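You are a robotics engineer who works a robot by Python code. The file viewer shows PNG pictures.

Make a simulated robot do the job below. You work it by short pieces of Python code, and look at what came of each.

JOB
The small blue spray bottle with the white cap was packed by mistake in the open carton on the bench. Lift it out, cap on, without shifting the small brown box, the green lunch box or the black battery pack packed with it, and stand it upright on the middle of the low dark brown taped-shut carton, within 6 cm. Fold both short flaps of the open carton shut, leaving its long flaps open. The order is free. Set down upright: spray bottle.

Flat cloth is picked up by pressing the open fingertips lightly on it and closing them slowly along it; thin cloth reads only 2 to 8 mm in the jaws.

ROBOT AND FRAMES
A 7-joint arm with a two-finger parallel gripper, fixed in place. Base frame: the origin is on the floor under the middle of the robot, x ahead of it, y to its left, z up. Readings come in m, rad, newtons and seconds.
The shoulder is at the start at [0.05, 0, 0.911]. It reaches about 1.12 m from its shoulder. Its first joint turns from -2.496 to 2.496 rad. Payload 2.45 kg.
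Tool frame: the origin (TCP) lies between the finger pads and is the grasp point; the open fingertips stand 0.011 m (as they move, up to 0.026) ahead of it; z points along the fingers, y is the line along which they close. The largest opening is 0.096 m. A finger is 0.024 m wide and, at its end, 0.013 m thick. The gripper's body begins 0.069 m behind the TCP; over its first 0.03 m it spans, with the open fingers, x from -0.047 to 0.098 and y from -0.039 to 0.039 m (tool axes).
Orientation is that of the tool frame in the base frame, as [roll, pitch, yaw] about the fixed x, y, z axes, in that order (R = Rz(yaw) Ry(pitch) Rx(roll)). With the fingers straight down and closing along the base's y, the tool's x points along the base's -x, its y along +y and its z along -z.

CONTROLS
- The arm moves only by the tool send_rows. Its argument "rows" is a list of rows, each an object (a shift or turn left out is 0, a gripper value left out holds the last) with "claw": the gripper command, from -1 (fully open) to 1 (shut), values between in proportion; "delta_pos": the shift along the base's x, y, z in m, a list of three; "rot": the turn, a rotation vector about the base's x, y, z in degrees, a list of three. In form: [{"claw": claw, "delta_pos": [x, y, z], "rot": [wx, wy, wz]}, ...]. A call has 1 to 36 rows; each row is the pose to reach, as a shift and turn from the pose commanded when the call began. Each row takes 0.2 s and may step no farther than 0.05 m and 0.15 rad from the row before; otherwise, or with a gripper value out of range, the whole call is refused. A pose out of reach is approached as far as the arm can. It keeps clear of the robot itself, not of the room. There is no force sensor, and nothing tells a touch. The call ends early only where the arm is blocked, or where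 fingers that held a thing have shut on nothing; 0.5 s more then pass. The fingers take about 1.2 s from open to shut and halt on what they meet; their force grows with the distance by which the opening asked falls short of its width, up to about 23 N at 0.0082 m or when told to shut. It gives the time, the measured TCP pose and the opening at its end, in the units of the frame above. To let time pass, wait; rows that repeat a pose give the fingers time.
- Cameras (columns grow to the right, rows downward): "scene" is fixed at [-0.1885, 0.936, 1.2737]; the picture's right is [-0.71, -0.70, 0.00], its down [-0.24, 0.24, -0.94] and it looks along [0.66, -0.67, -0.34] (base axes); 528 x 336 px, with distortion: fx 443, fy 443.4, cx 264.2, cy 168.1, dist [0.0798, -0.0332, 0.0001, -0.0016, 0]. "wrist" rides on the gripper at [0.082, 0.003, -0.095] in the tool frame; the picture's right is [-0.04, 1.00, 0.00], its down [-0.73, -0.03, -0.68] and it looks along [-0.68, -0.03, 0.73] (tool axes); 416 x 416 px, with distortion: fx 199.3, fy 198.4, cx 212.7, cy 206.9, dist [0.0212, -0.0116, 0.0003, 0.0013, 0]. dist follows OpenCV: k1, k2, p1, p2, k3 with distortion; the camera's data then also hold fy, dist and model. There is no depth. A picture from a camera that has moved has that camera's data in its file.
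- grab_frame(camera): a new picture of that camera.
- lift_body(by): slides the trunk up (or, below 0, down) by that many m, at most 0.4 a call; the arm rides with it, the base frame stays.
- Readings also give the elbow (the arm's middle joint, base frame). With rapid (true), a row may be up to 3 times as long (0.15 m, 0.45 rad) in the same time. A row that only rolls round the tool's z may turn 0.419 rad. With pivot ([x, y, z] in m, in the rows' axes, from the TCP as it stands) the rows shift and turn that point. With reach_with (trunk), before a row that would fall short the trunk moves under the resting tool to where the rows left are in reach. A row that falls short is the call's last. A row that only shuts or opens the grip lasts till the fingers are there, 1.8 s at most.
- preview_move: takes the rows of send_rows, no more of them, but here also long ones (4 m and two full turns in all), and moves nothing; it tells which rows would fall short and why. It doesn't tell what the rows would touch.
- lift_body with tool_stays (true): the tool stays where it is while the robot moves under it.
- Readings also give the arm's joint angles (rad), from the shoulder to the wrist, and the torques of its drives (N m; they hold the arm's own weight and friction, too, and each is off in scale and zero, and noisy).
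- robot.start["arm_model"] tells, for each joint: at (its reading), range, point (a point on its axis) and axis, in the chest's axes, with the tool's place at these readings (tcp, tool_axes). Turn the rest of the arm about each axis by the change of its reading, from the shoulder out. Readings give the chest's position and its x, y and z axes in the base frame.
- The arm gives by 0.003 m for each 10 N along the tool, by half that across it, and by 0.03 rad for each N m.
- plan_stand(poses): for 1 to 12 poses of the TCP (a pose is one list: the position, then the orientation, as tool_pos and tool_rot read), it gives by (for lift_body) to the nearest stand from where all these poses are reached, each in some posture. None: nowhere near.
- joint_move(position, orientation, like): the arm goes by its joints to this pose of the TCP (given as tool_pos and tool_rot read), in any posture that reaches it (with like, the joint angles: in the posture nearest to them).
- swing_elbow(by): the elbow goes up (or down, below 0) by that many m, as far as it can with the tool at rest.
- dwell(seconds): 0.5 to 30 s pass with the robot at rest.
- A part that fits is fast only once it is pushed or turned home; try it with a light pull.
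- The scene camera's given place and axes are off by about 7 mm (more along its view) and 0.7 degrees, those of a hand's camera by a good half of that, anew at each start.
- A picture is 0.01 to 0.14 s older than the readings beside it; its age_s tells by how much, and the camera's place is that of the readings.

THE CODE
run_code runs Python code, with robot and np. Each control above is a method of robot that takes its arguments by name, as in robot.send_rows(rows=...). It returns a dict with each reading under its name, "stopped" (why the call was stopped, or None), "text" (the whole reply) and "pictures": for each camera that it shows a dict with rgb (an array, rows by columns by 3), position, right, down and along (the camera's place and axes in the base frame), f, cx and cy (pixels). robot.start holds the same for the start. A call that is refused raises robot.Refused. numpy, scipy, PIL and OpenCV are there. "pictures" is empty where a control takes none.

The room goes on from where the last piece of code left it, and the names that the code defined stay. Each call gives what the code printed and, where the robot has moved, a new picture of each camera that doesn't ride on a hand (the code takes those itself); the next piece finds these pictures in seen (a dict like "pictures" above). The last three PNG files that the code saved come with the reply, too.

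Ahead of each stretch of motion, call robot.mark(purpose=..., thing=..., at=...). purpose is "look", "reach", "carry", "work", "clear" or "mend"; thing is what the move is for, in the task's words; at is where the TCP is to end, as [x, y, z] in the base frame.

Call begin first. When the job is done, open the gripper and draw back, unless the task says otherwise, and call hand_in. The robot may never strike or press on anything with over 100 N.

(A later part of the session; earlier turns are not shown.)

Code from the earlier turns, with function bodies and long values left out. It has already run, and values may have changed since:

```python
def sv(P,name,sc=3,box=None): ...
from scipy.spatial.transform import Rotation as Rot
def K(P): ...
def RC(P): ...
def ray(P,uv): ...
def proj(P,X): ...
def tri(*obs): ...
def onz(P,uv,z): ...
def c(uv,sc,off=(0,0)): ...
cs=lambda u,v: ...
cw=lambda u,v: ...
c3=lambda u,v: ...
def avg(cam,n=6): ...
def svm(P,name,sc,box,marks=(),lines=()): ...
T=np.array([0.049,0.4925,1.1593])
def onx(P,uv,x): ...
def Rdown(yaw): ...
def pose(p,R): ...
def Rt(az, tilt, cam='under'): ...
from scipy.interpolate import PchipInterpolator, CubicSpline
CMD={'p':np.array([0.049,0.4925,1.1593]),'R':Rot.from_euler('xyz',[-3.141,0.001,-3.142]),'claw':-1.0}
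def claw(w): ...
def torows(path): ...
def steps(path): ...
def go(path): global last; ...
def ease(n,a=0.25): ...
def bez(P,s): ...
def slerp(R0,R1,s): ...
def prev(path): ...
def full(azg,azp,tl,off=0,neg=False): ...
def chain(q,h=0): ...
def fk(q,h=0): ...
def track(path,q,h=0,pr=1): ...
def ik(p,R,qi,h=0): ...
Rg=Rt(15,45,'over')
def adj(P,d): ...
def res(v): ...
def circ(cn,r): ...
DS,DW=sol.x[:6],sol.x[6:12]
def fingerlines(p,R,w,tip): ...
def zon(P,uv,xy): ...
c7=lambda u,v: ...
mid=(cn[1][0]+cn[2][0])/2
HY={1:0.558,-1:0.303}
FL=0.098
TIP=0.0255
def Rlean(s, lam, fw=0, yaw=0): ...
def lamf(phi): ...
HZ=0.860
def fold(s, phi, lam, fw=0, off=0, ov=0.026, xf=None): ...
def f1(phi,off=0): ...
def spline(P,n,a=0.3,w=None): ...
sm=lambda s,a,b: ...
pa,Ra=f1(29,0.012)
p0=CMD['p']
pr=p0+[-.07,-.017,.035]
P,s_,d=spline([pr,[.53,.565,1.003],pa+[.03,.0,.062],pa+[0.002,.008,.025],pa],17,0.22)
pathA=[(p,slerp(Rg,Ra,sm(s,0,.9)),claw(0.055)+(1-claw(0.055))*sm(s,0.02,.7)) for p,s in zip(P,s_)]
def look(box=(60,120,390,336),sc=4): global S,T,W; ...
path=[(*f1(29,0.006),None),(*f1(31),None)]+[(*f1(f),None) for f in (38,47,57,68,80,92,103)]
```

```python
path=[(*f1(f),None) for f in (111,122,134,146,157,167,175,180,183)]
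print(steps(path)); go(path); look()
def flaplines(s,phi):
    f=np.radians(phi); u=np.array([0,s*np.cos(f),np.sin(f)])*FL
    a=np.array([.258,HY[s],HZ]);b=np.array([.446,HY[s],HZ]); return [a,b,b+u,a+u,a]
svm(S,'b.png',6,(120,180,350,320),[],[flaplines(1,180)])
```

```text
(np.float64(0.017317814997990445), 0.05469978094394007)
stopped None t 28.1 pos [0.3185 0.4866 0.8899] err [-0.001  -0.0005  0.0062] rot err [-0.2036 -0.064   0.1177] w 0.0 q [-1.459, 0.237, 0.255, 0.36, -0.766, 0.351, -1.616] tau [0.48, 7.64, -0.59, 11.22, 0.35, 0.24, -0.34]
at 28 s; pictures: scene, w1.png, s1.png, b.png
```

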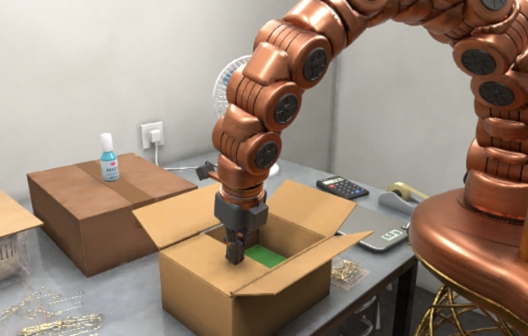

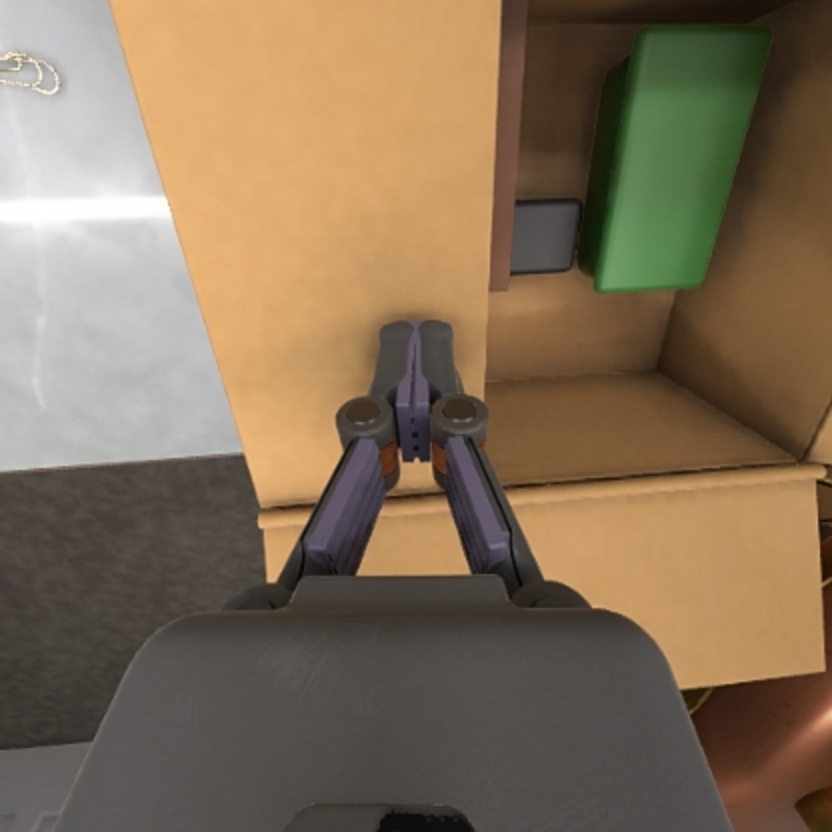

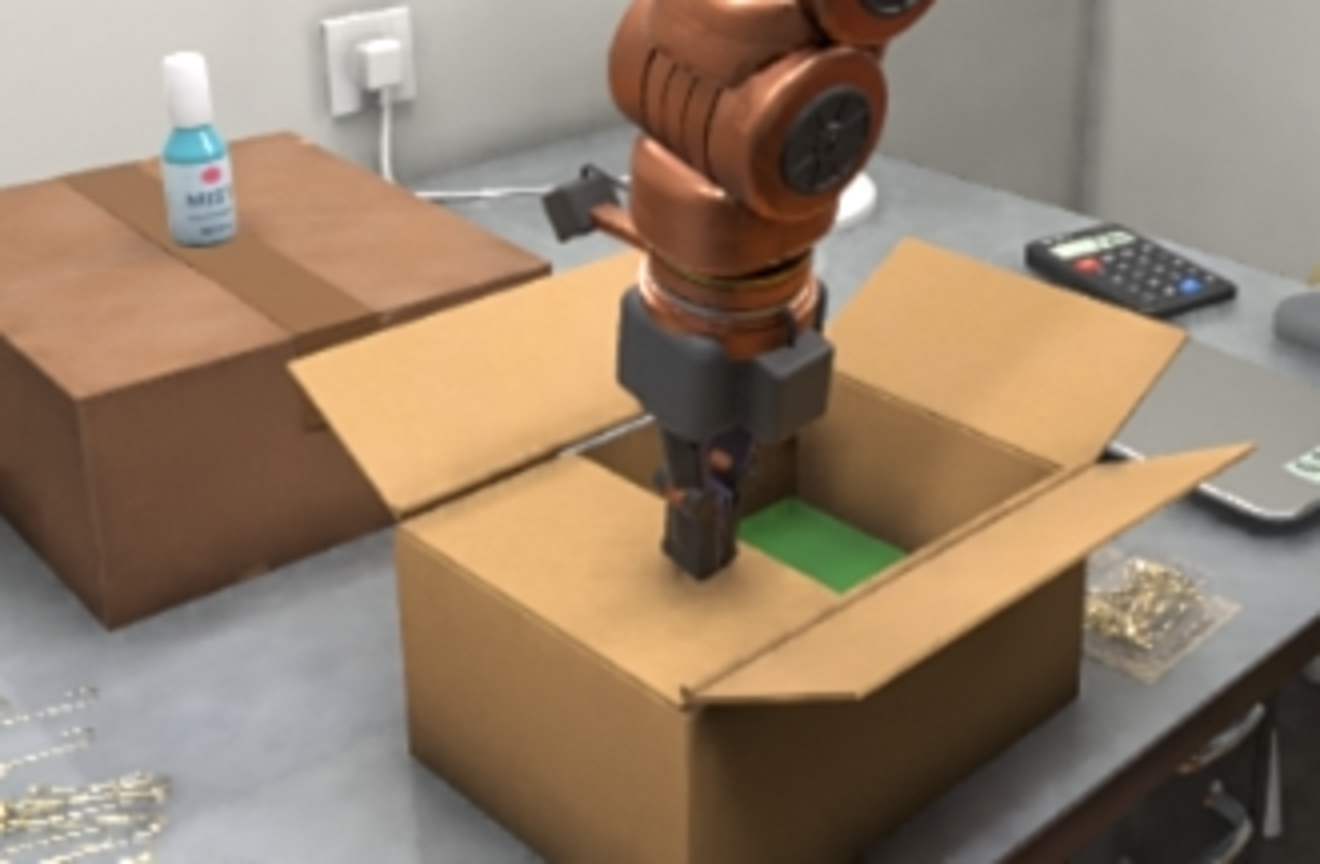

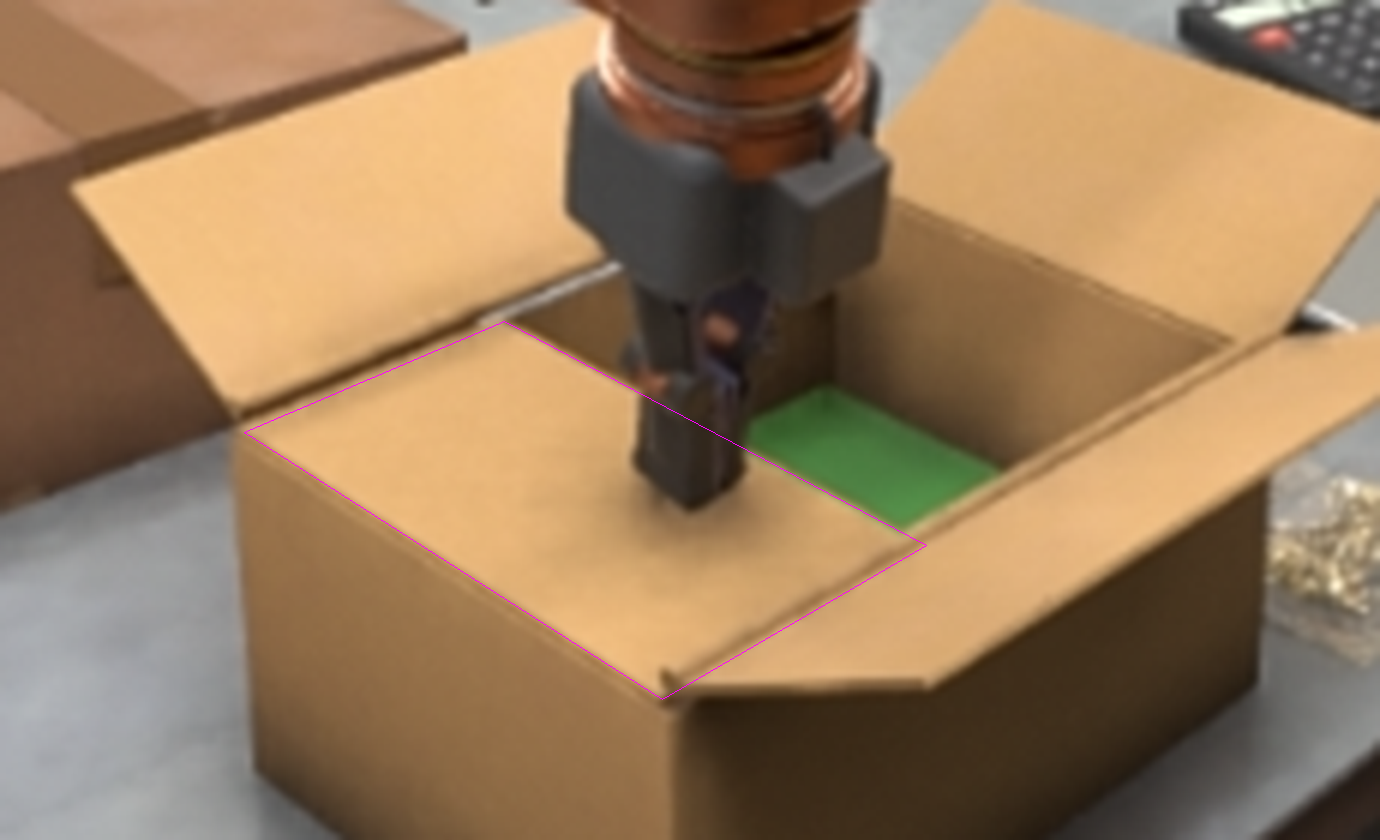

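```python
def f2(phi,off=0):
    lam=float(np.interp(phi,[29,90,180],[16,16,6]))
    return fold(-1,phi,lam,0,off,ov=0.02,xf=0.351)
pb,Rb=f2(29,0.012)
p0,R0=CMD['p'],CMD['R']; pu=p0+[0.006,-0.022,0.052]
robot.mark(purpose='clear',thing='left short flap of the open carton',at=[float(t) for t in pu])
path=[(bez([p0,p0+[0,0,.035],pu],s),slerp(R0,Rb,0.15*s*s),None) for s in (0.13,0.38,0.7,1)]
print(steps(path)); go(path); look()
svm(S,'b.png',6,(120,180,350,320),[],[flaplines(1,180)])
```

```text
(np.float64(0.017996526882707163), 0.03475523571778538)
stopped None t 29.3 pos [0.3251 0.4651 0.936 ] err [-0.0004  0.      0.0003] rot err [ 0.1606 -0.4303  0.0923] w 0.0 q [-1.401, 0.185, 0.267, 0.384, -0.775, 0.353, -1.646] tau [-0.68, -13.26, -6.78, -2.91, -0.43, -0.74, -0.32]
at 29 s; pictures: scene, w1.png, s1.png, b.png
```

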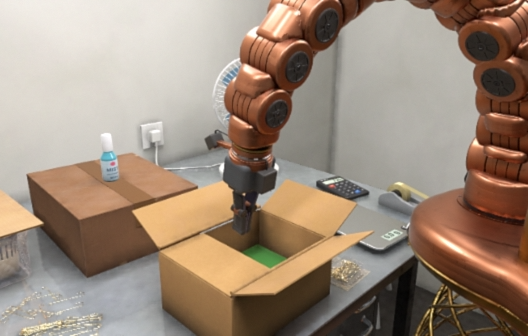

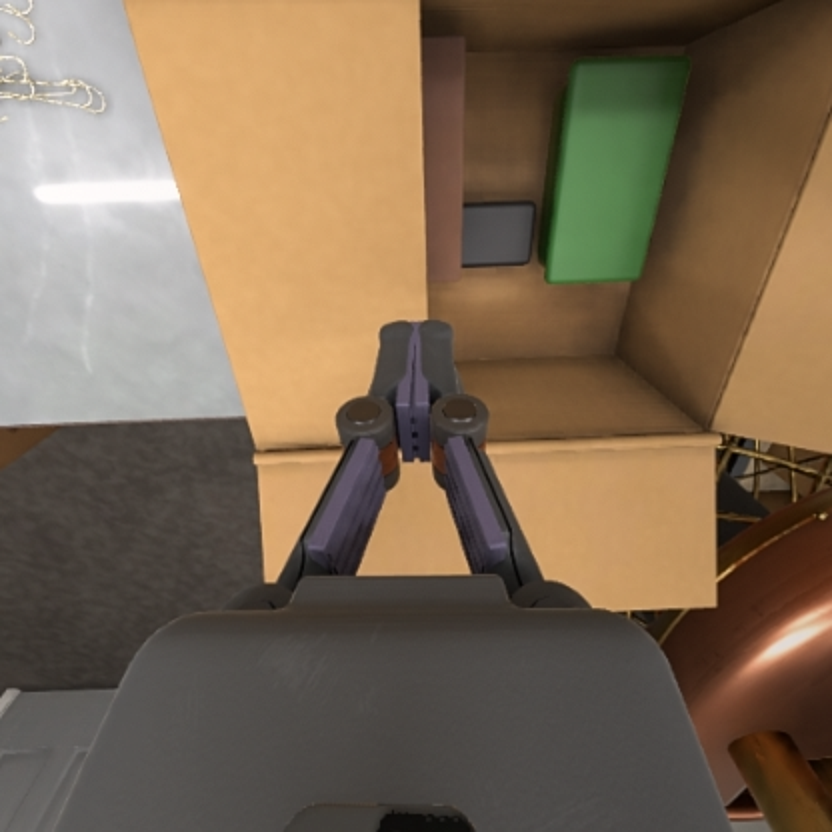

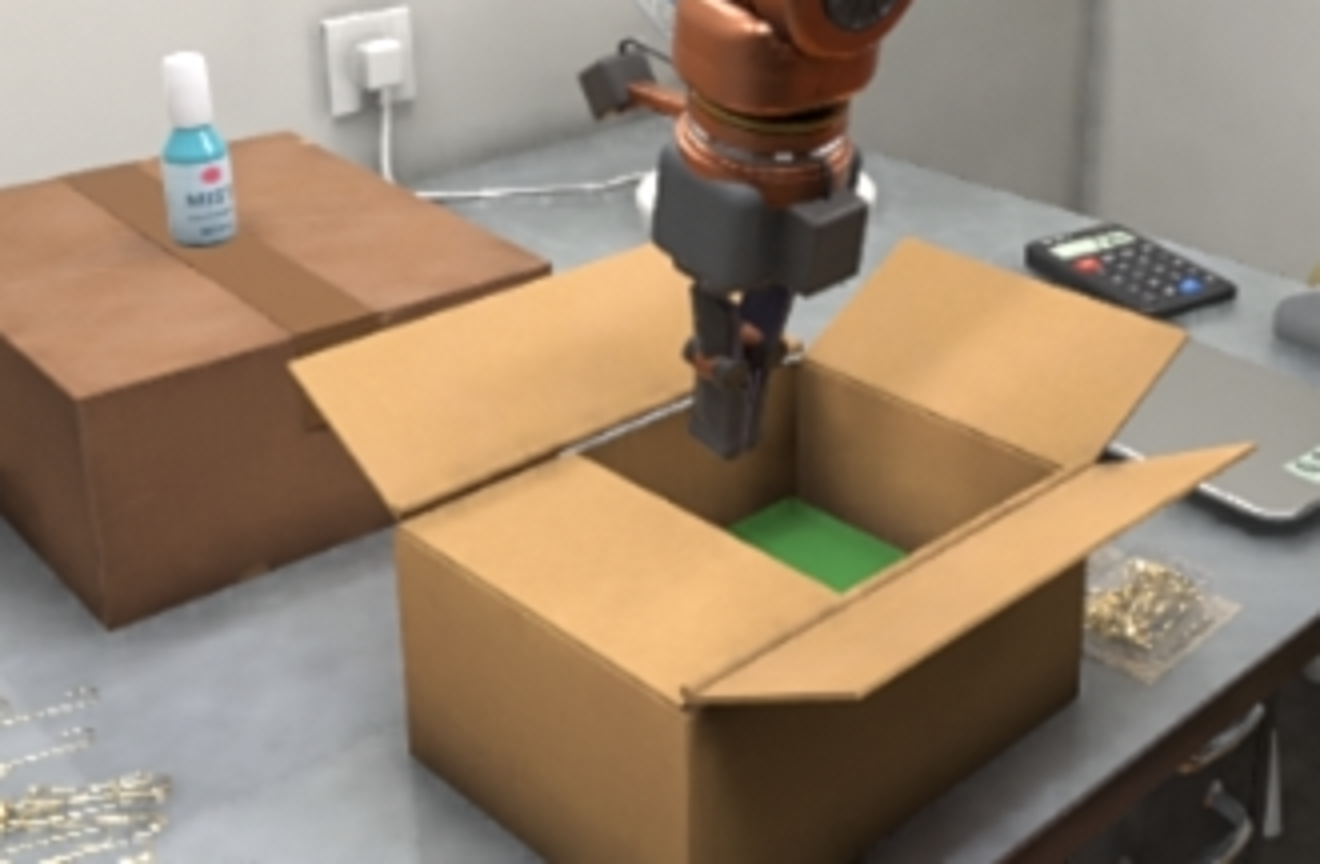

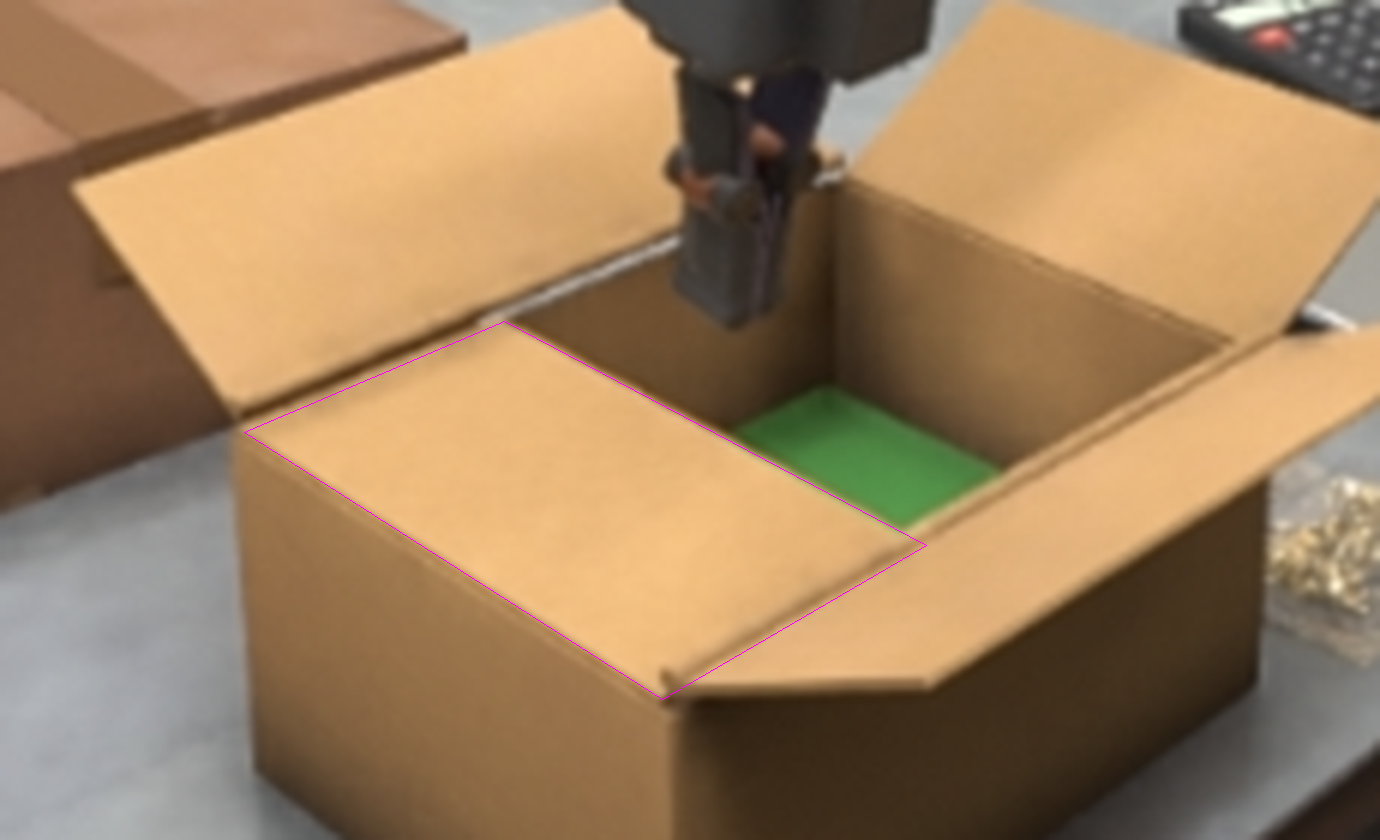

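```python
HY[-1]=0.302
pb,Rb=f2(29,0.012); print(pb)
p0,R0=CMD['p'],CMD['R']
P,s_,d=spline([p0,[.34,.33,.972],pb+[0,.018,.060],pb+[0,-.004,.026],pb],13,0.25)
pathB=[(p,slerp(R0,Rb,sm(s,-.1,.9)),None) for p,s in zip(P,s_)]
for p,R,cl in pathB: print((p+R.apply([0,0,TIP])).round(3))
arc=[(*f2(29,0.006),None),(*f2(31),None)]+[(*f2(f),None) for f in (38,47,57,68,80,92,104,116,128,140,151,161,169,175,178)]
print((arc[-1][0]+arc[-1][1].apply([0,0,TIP])))
t=prev(pathB+arc); print(steps(pathB+arc),t)
assert 'every row' in t
robot.mark(purpose='reach',thing='right short flap of the open carton',at=[float(t) for t in pb])
go(pathB); look((120,100,450,336))
```

```text
[0.351  0.1893 0.9055]
[0.331 0.457 0.913]
[0.333 0.436 0.919]
[0.336 0.408 0.928]
[0.339 0.376 0.937]
[0.342 0.343 0.945]
[0.345 0.308 0.951]
[0.348 0.273 0.954]
[0.35  0.241 0.952]
[0.351 0.214 0.941]
[0.351 0.197 0.922]
[0.351 0.192 0.901]
[0.351 0.195 0.886]
[0.351 0.196 0.881]
[0.351  0.3773 0.8636]
(np.float64(0.036875462194388565), 0.05428141971898798) every row is in reach
stopped None t 32.1 pos [0.3501 0.1884 0.9069] err [-0.0009 -0.0009  0.0014] rot err [-0.095   0.2292 -0.0571] w 0.0 q [-0.346, 0.068, 0.424, 0.632, -1.143, 0.202, -1.977] tau [-0.2, -9.42, -2.42, -2.58, 0.2, -0.57, -0.26]
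at 32 s; pictures: scene, w1.png, s1.png
```

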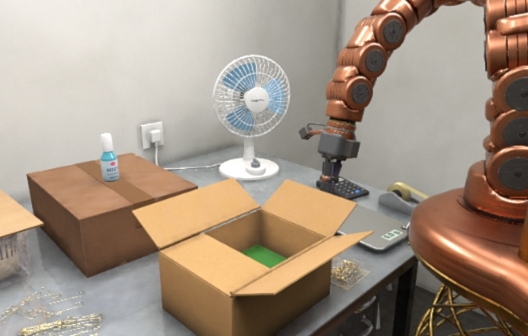

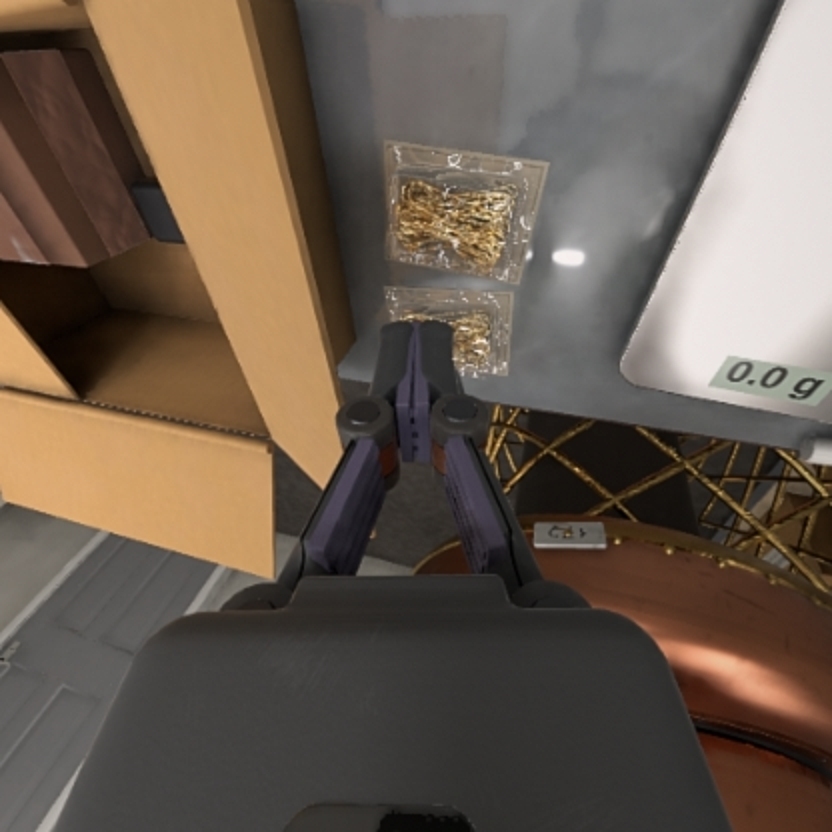

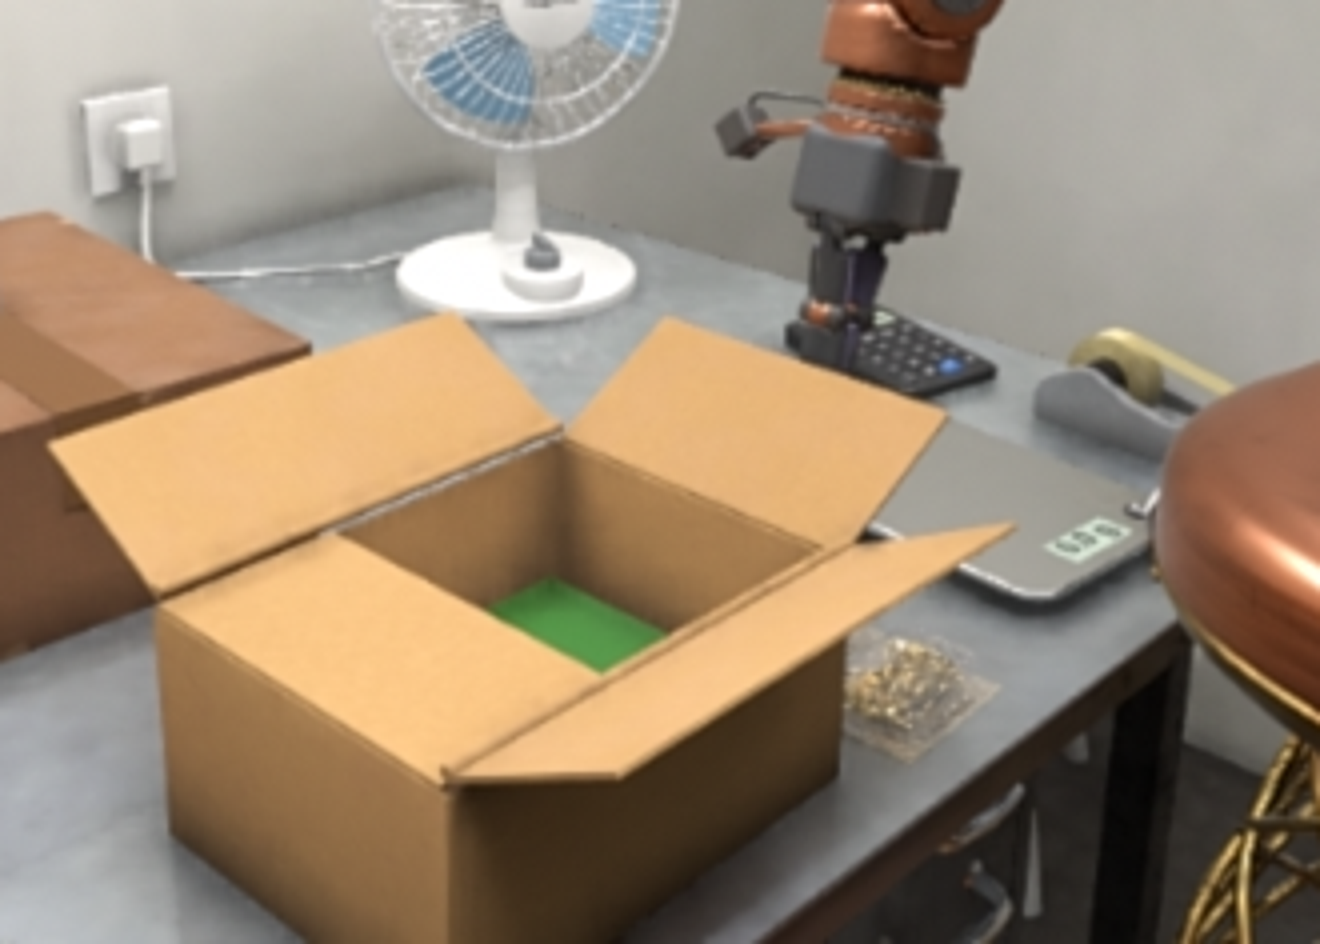

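```python
robot.mark(purpose='work',thing='right short flap of the open carton',at=[float(t) for t in arc[-1][0]])
print(prev(arc))
go(arc); look((90,120,420,336))
svm(S,'b.png',6,(120,170,380,320),[],[flaplines(1,180),flaplines(-1,180)])
```

```text
every row is in reach
stopped None t 35.8 pos [0.3508 0.3746 0.8902] err [-0.0002  0.0001  0.0013] rot err [-0.0576  0.1146 -0.0572] w 0.0 q [-1.096, 0.148, 0.394, 0.473, -0.913, 0.271, -1.777] tau [0.15, -13.7, -6.11, -3.44, 0.02, -0.2, -0.29]
at 36 s; pictures: scene, w1.png, s1.png, b.png
```

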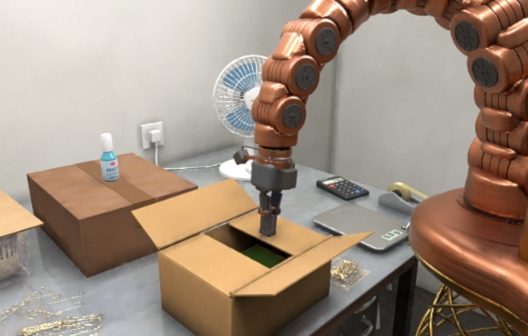

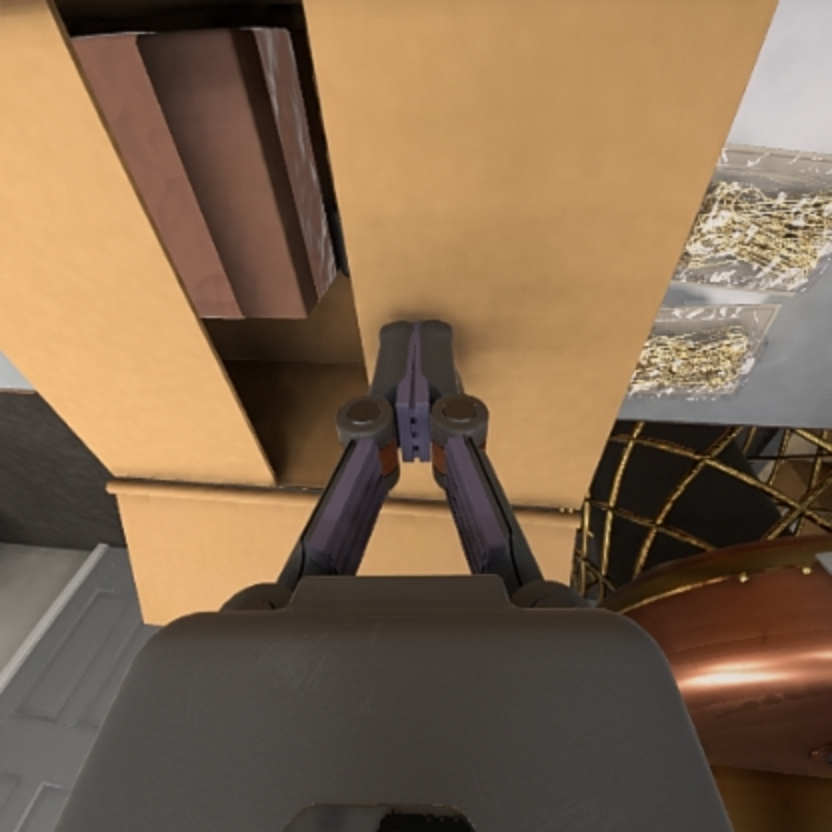

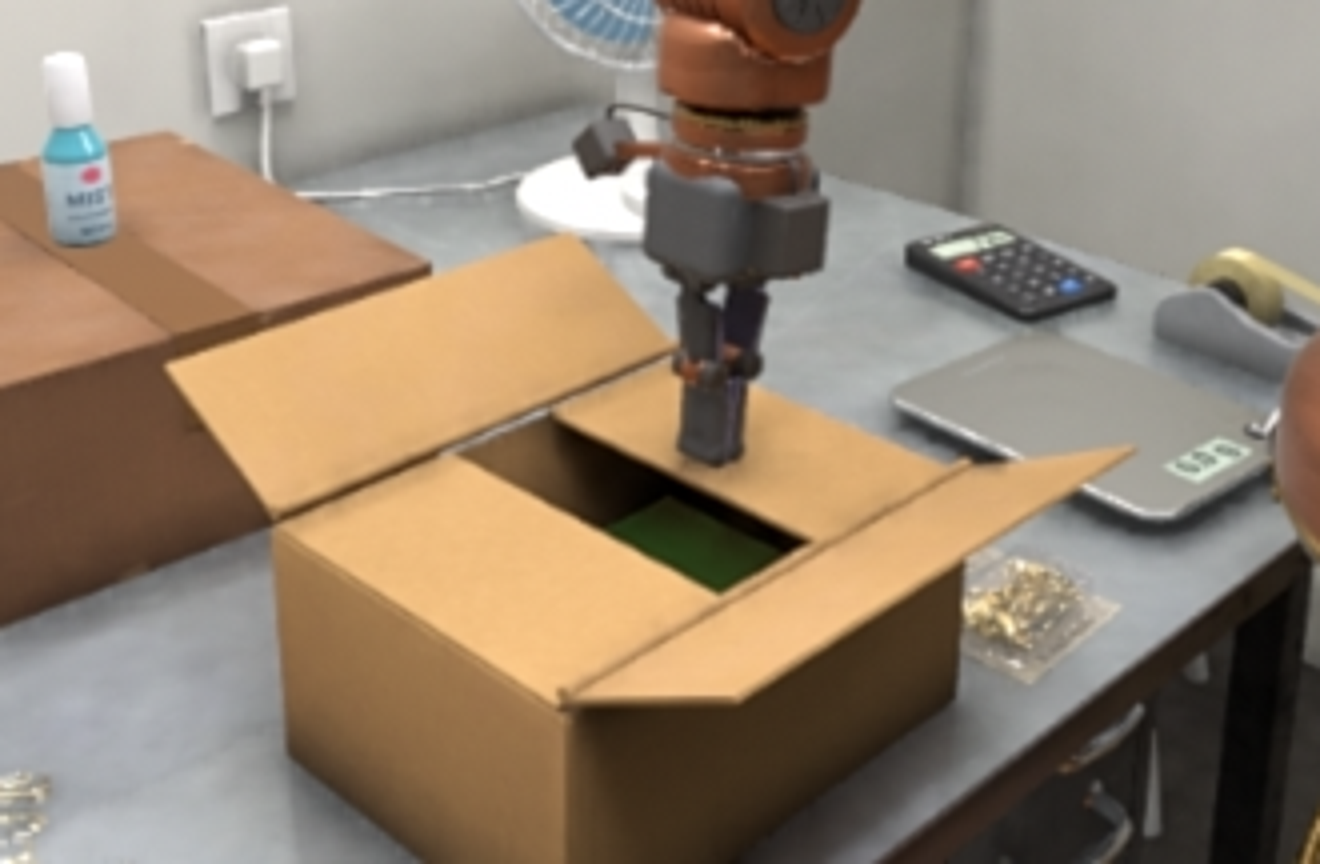

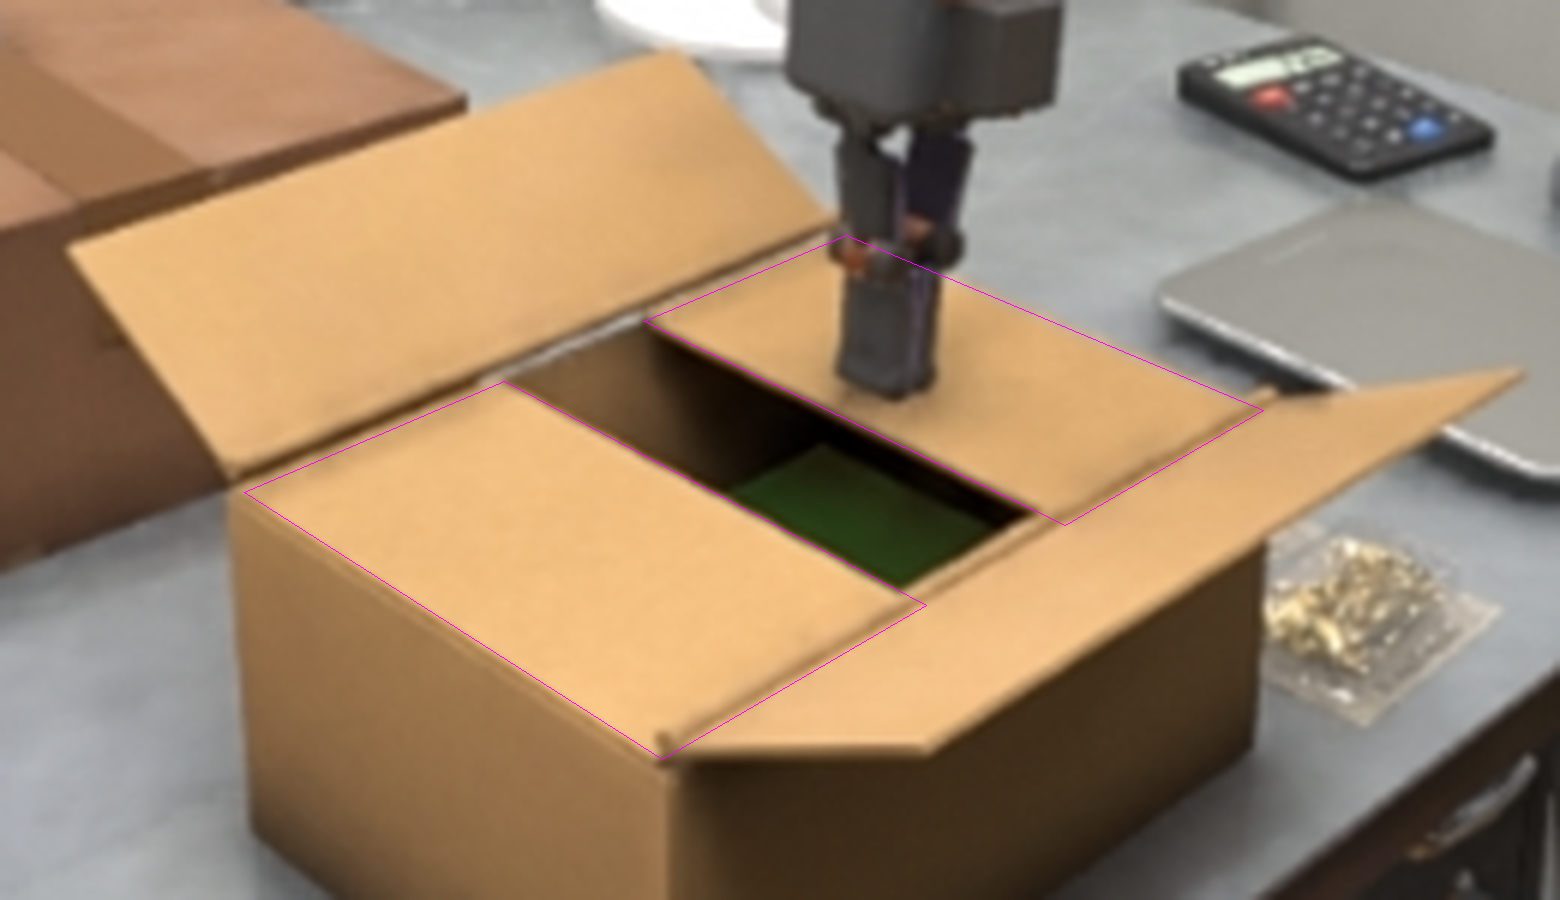

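```python
p0,R0=CMD['p'],CMD['R']; pe=p0+[-0.03,0,0.19]
path=[(bez([p0,p0+[0,0,.1],pe],s),R0,1-2*sm(s,0.05,1)) for s in ease(9,0.35)]
t=prev(path);print(steps(path),t); assert 'every row' in t
robot.mark(purpose='clear',thing='right short flap of the open carton',at=[float(t) for t in pe])
go(path); look((0,0,528,336),3)
svm(S,'b.png',4,(15,110,390,336),[mid],[flaplines(1,180),flaplines(-1,180),circ([mid[0],mid[1],.8736],.06),[mid,mid+[0,0,.115]]])
```

```text
(np.float64(0.028922781930262747), 0.0) every row is in reach
stopped None t 38.0 pos [0.3201 0.3754 1.0792] err [-0.0009  0.0009  0.0003] rot err [-0.0576  0.1146 -0.0572] w 0.0953 q [-1.335, 0.037, 0.401, 0.386, -0.771, 0.457, -1.827] tau [-0.85, -9.5, -8.63, -3.78, 0.08, -0.49, -0.29]
at 38 s; pictures: scene, w1.png, s1.png, b.png
```

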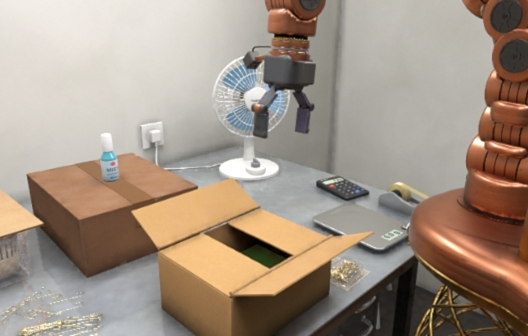

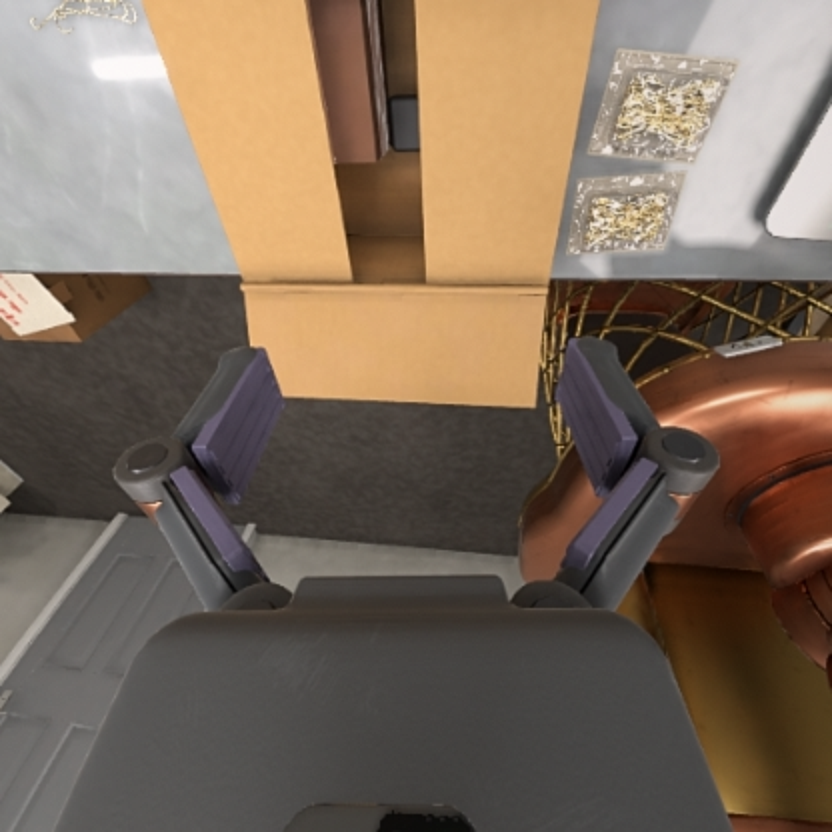

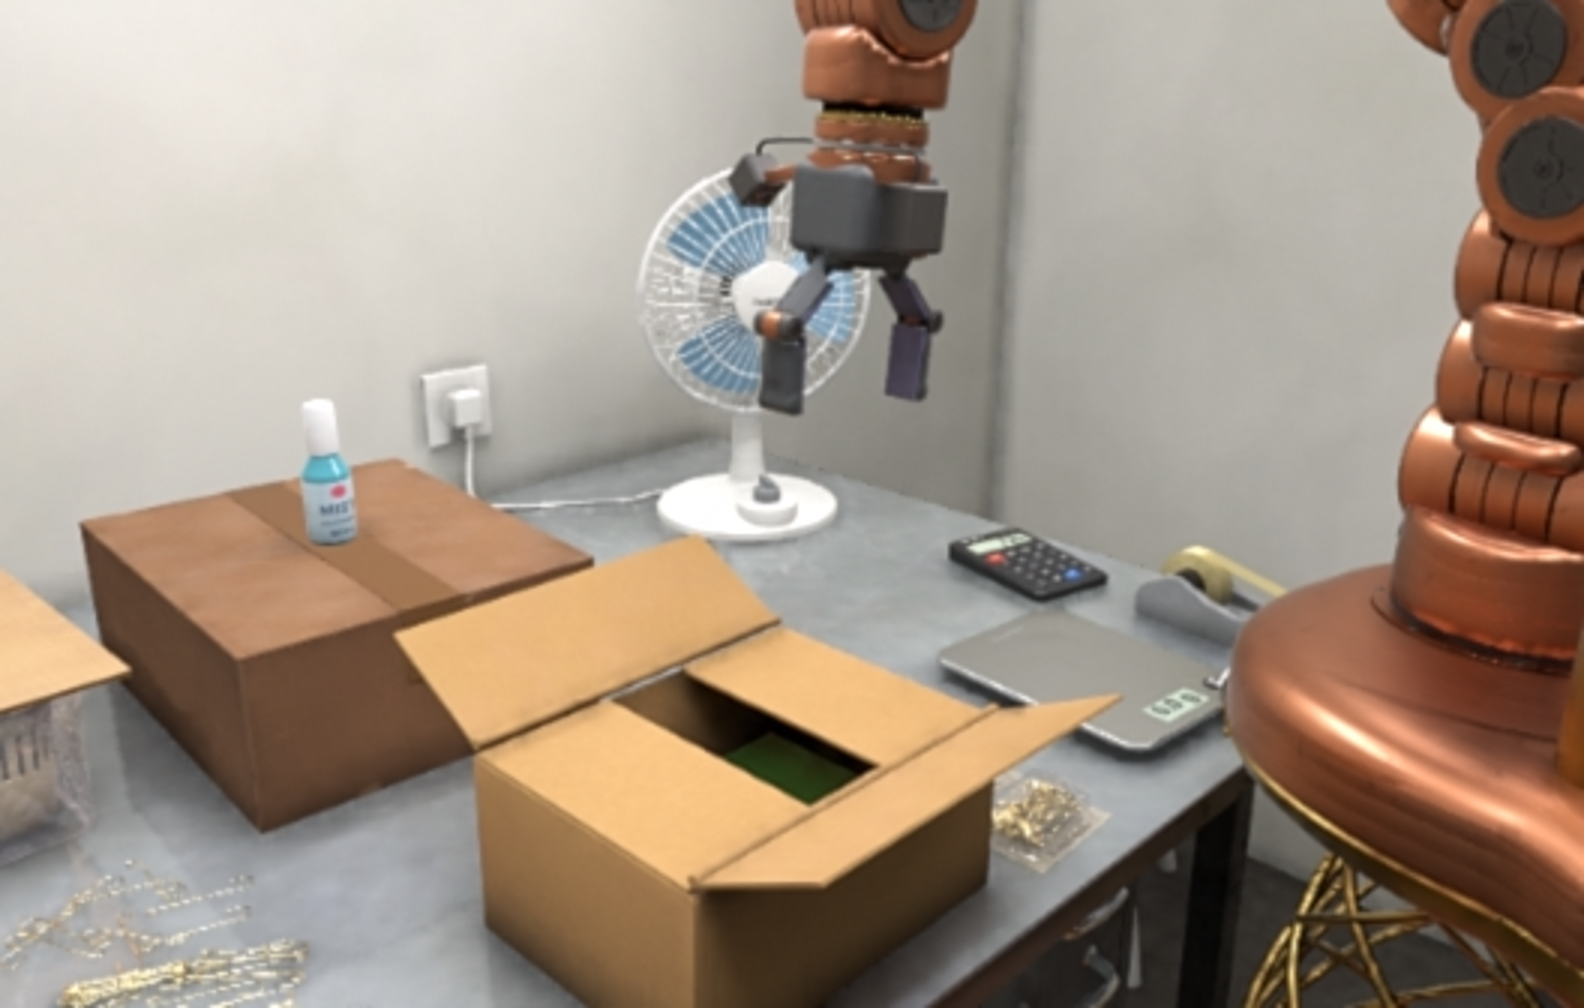

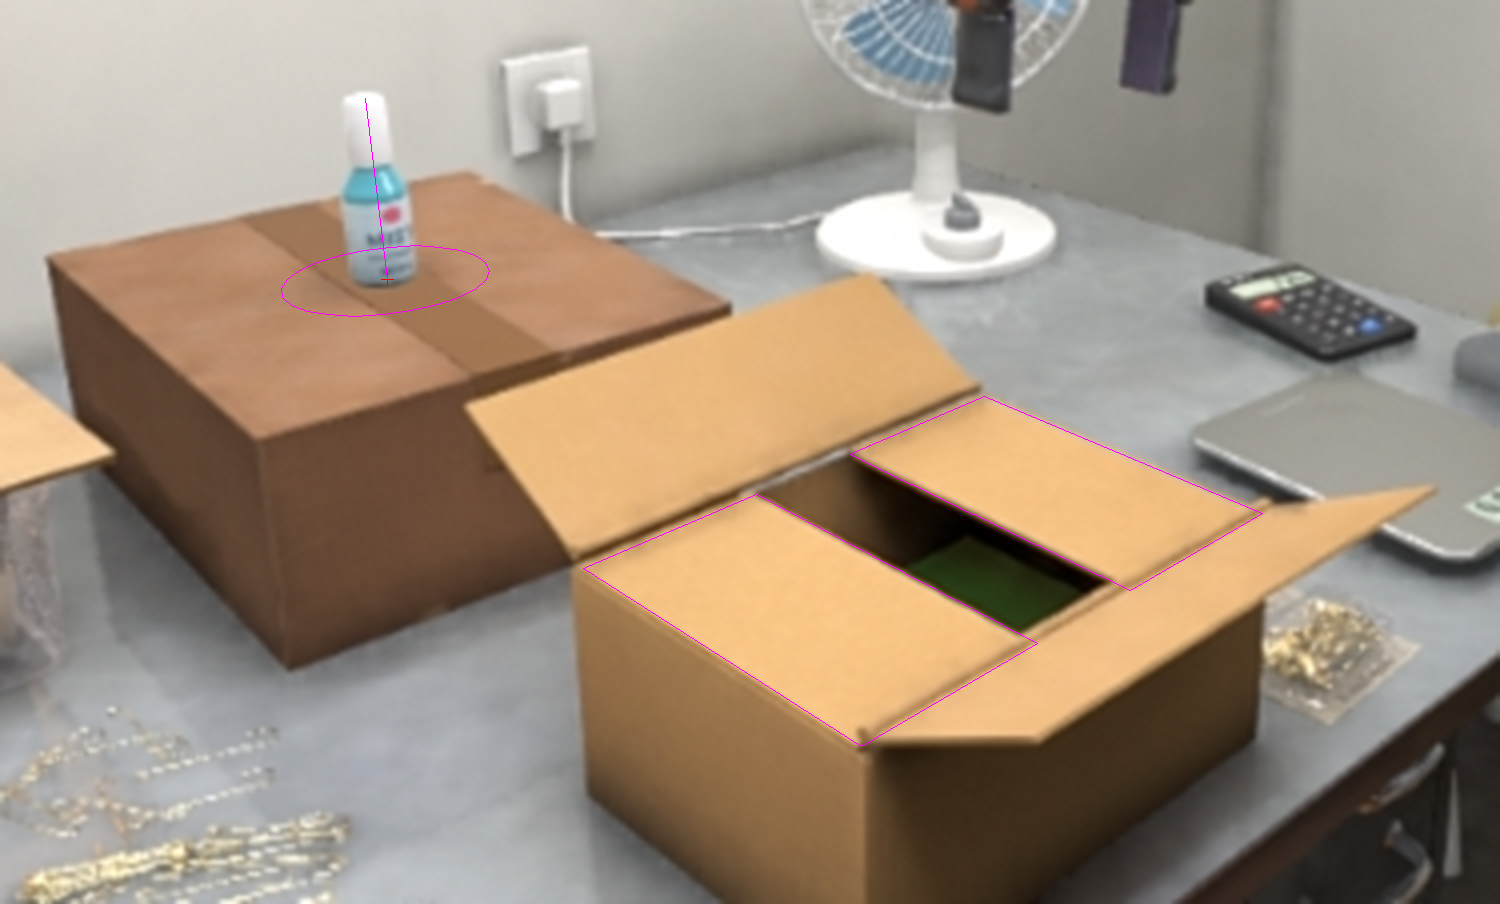

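Request:
hand_in()

```text
Handed in.
```

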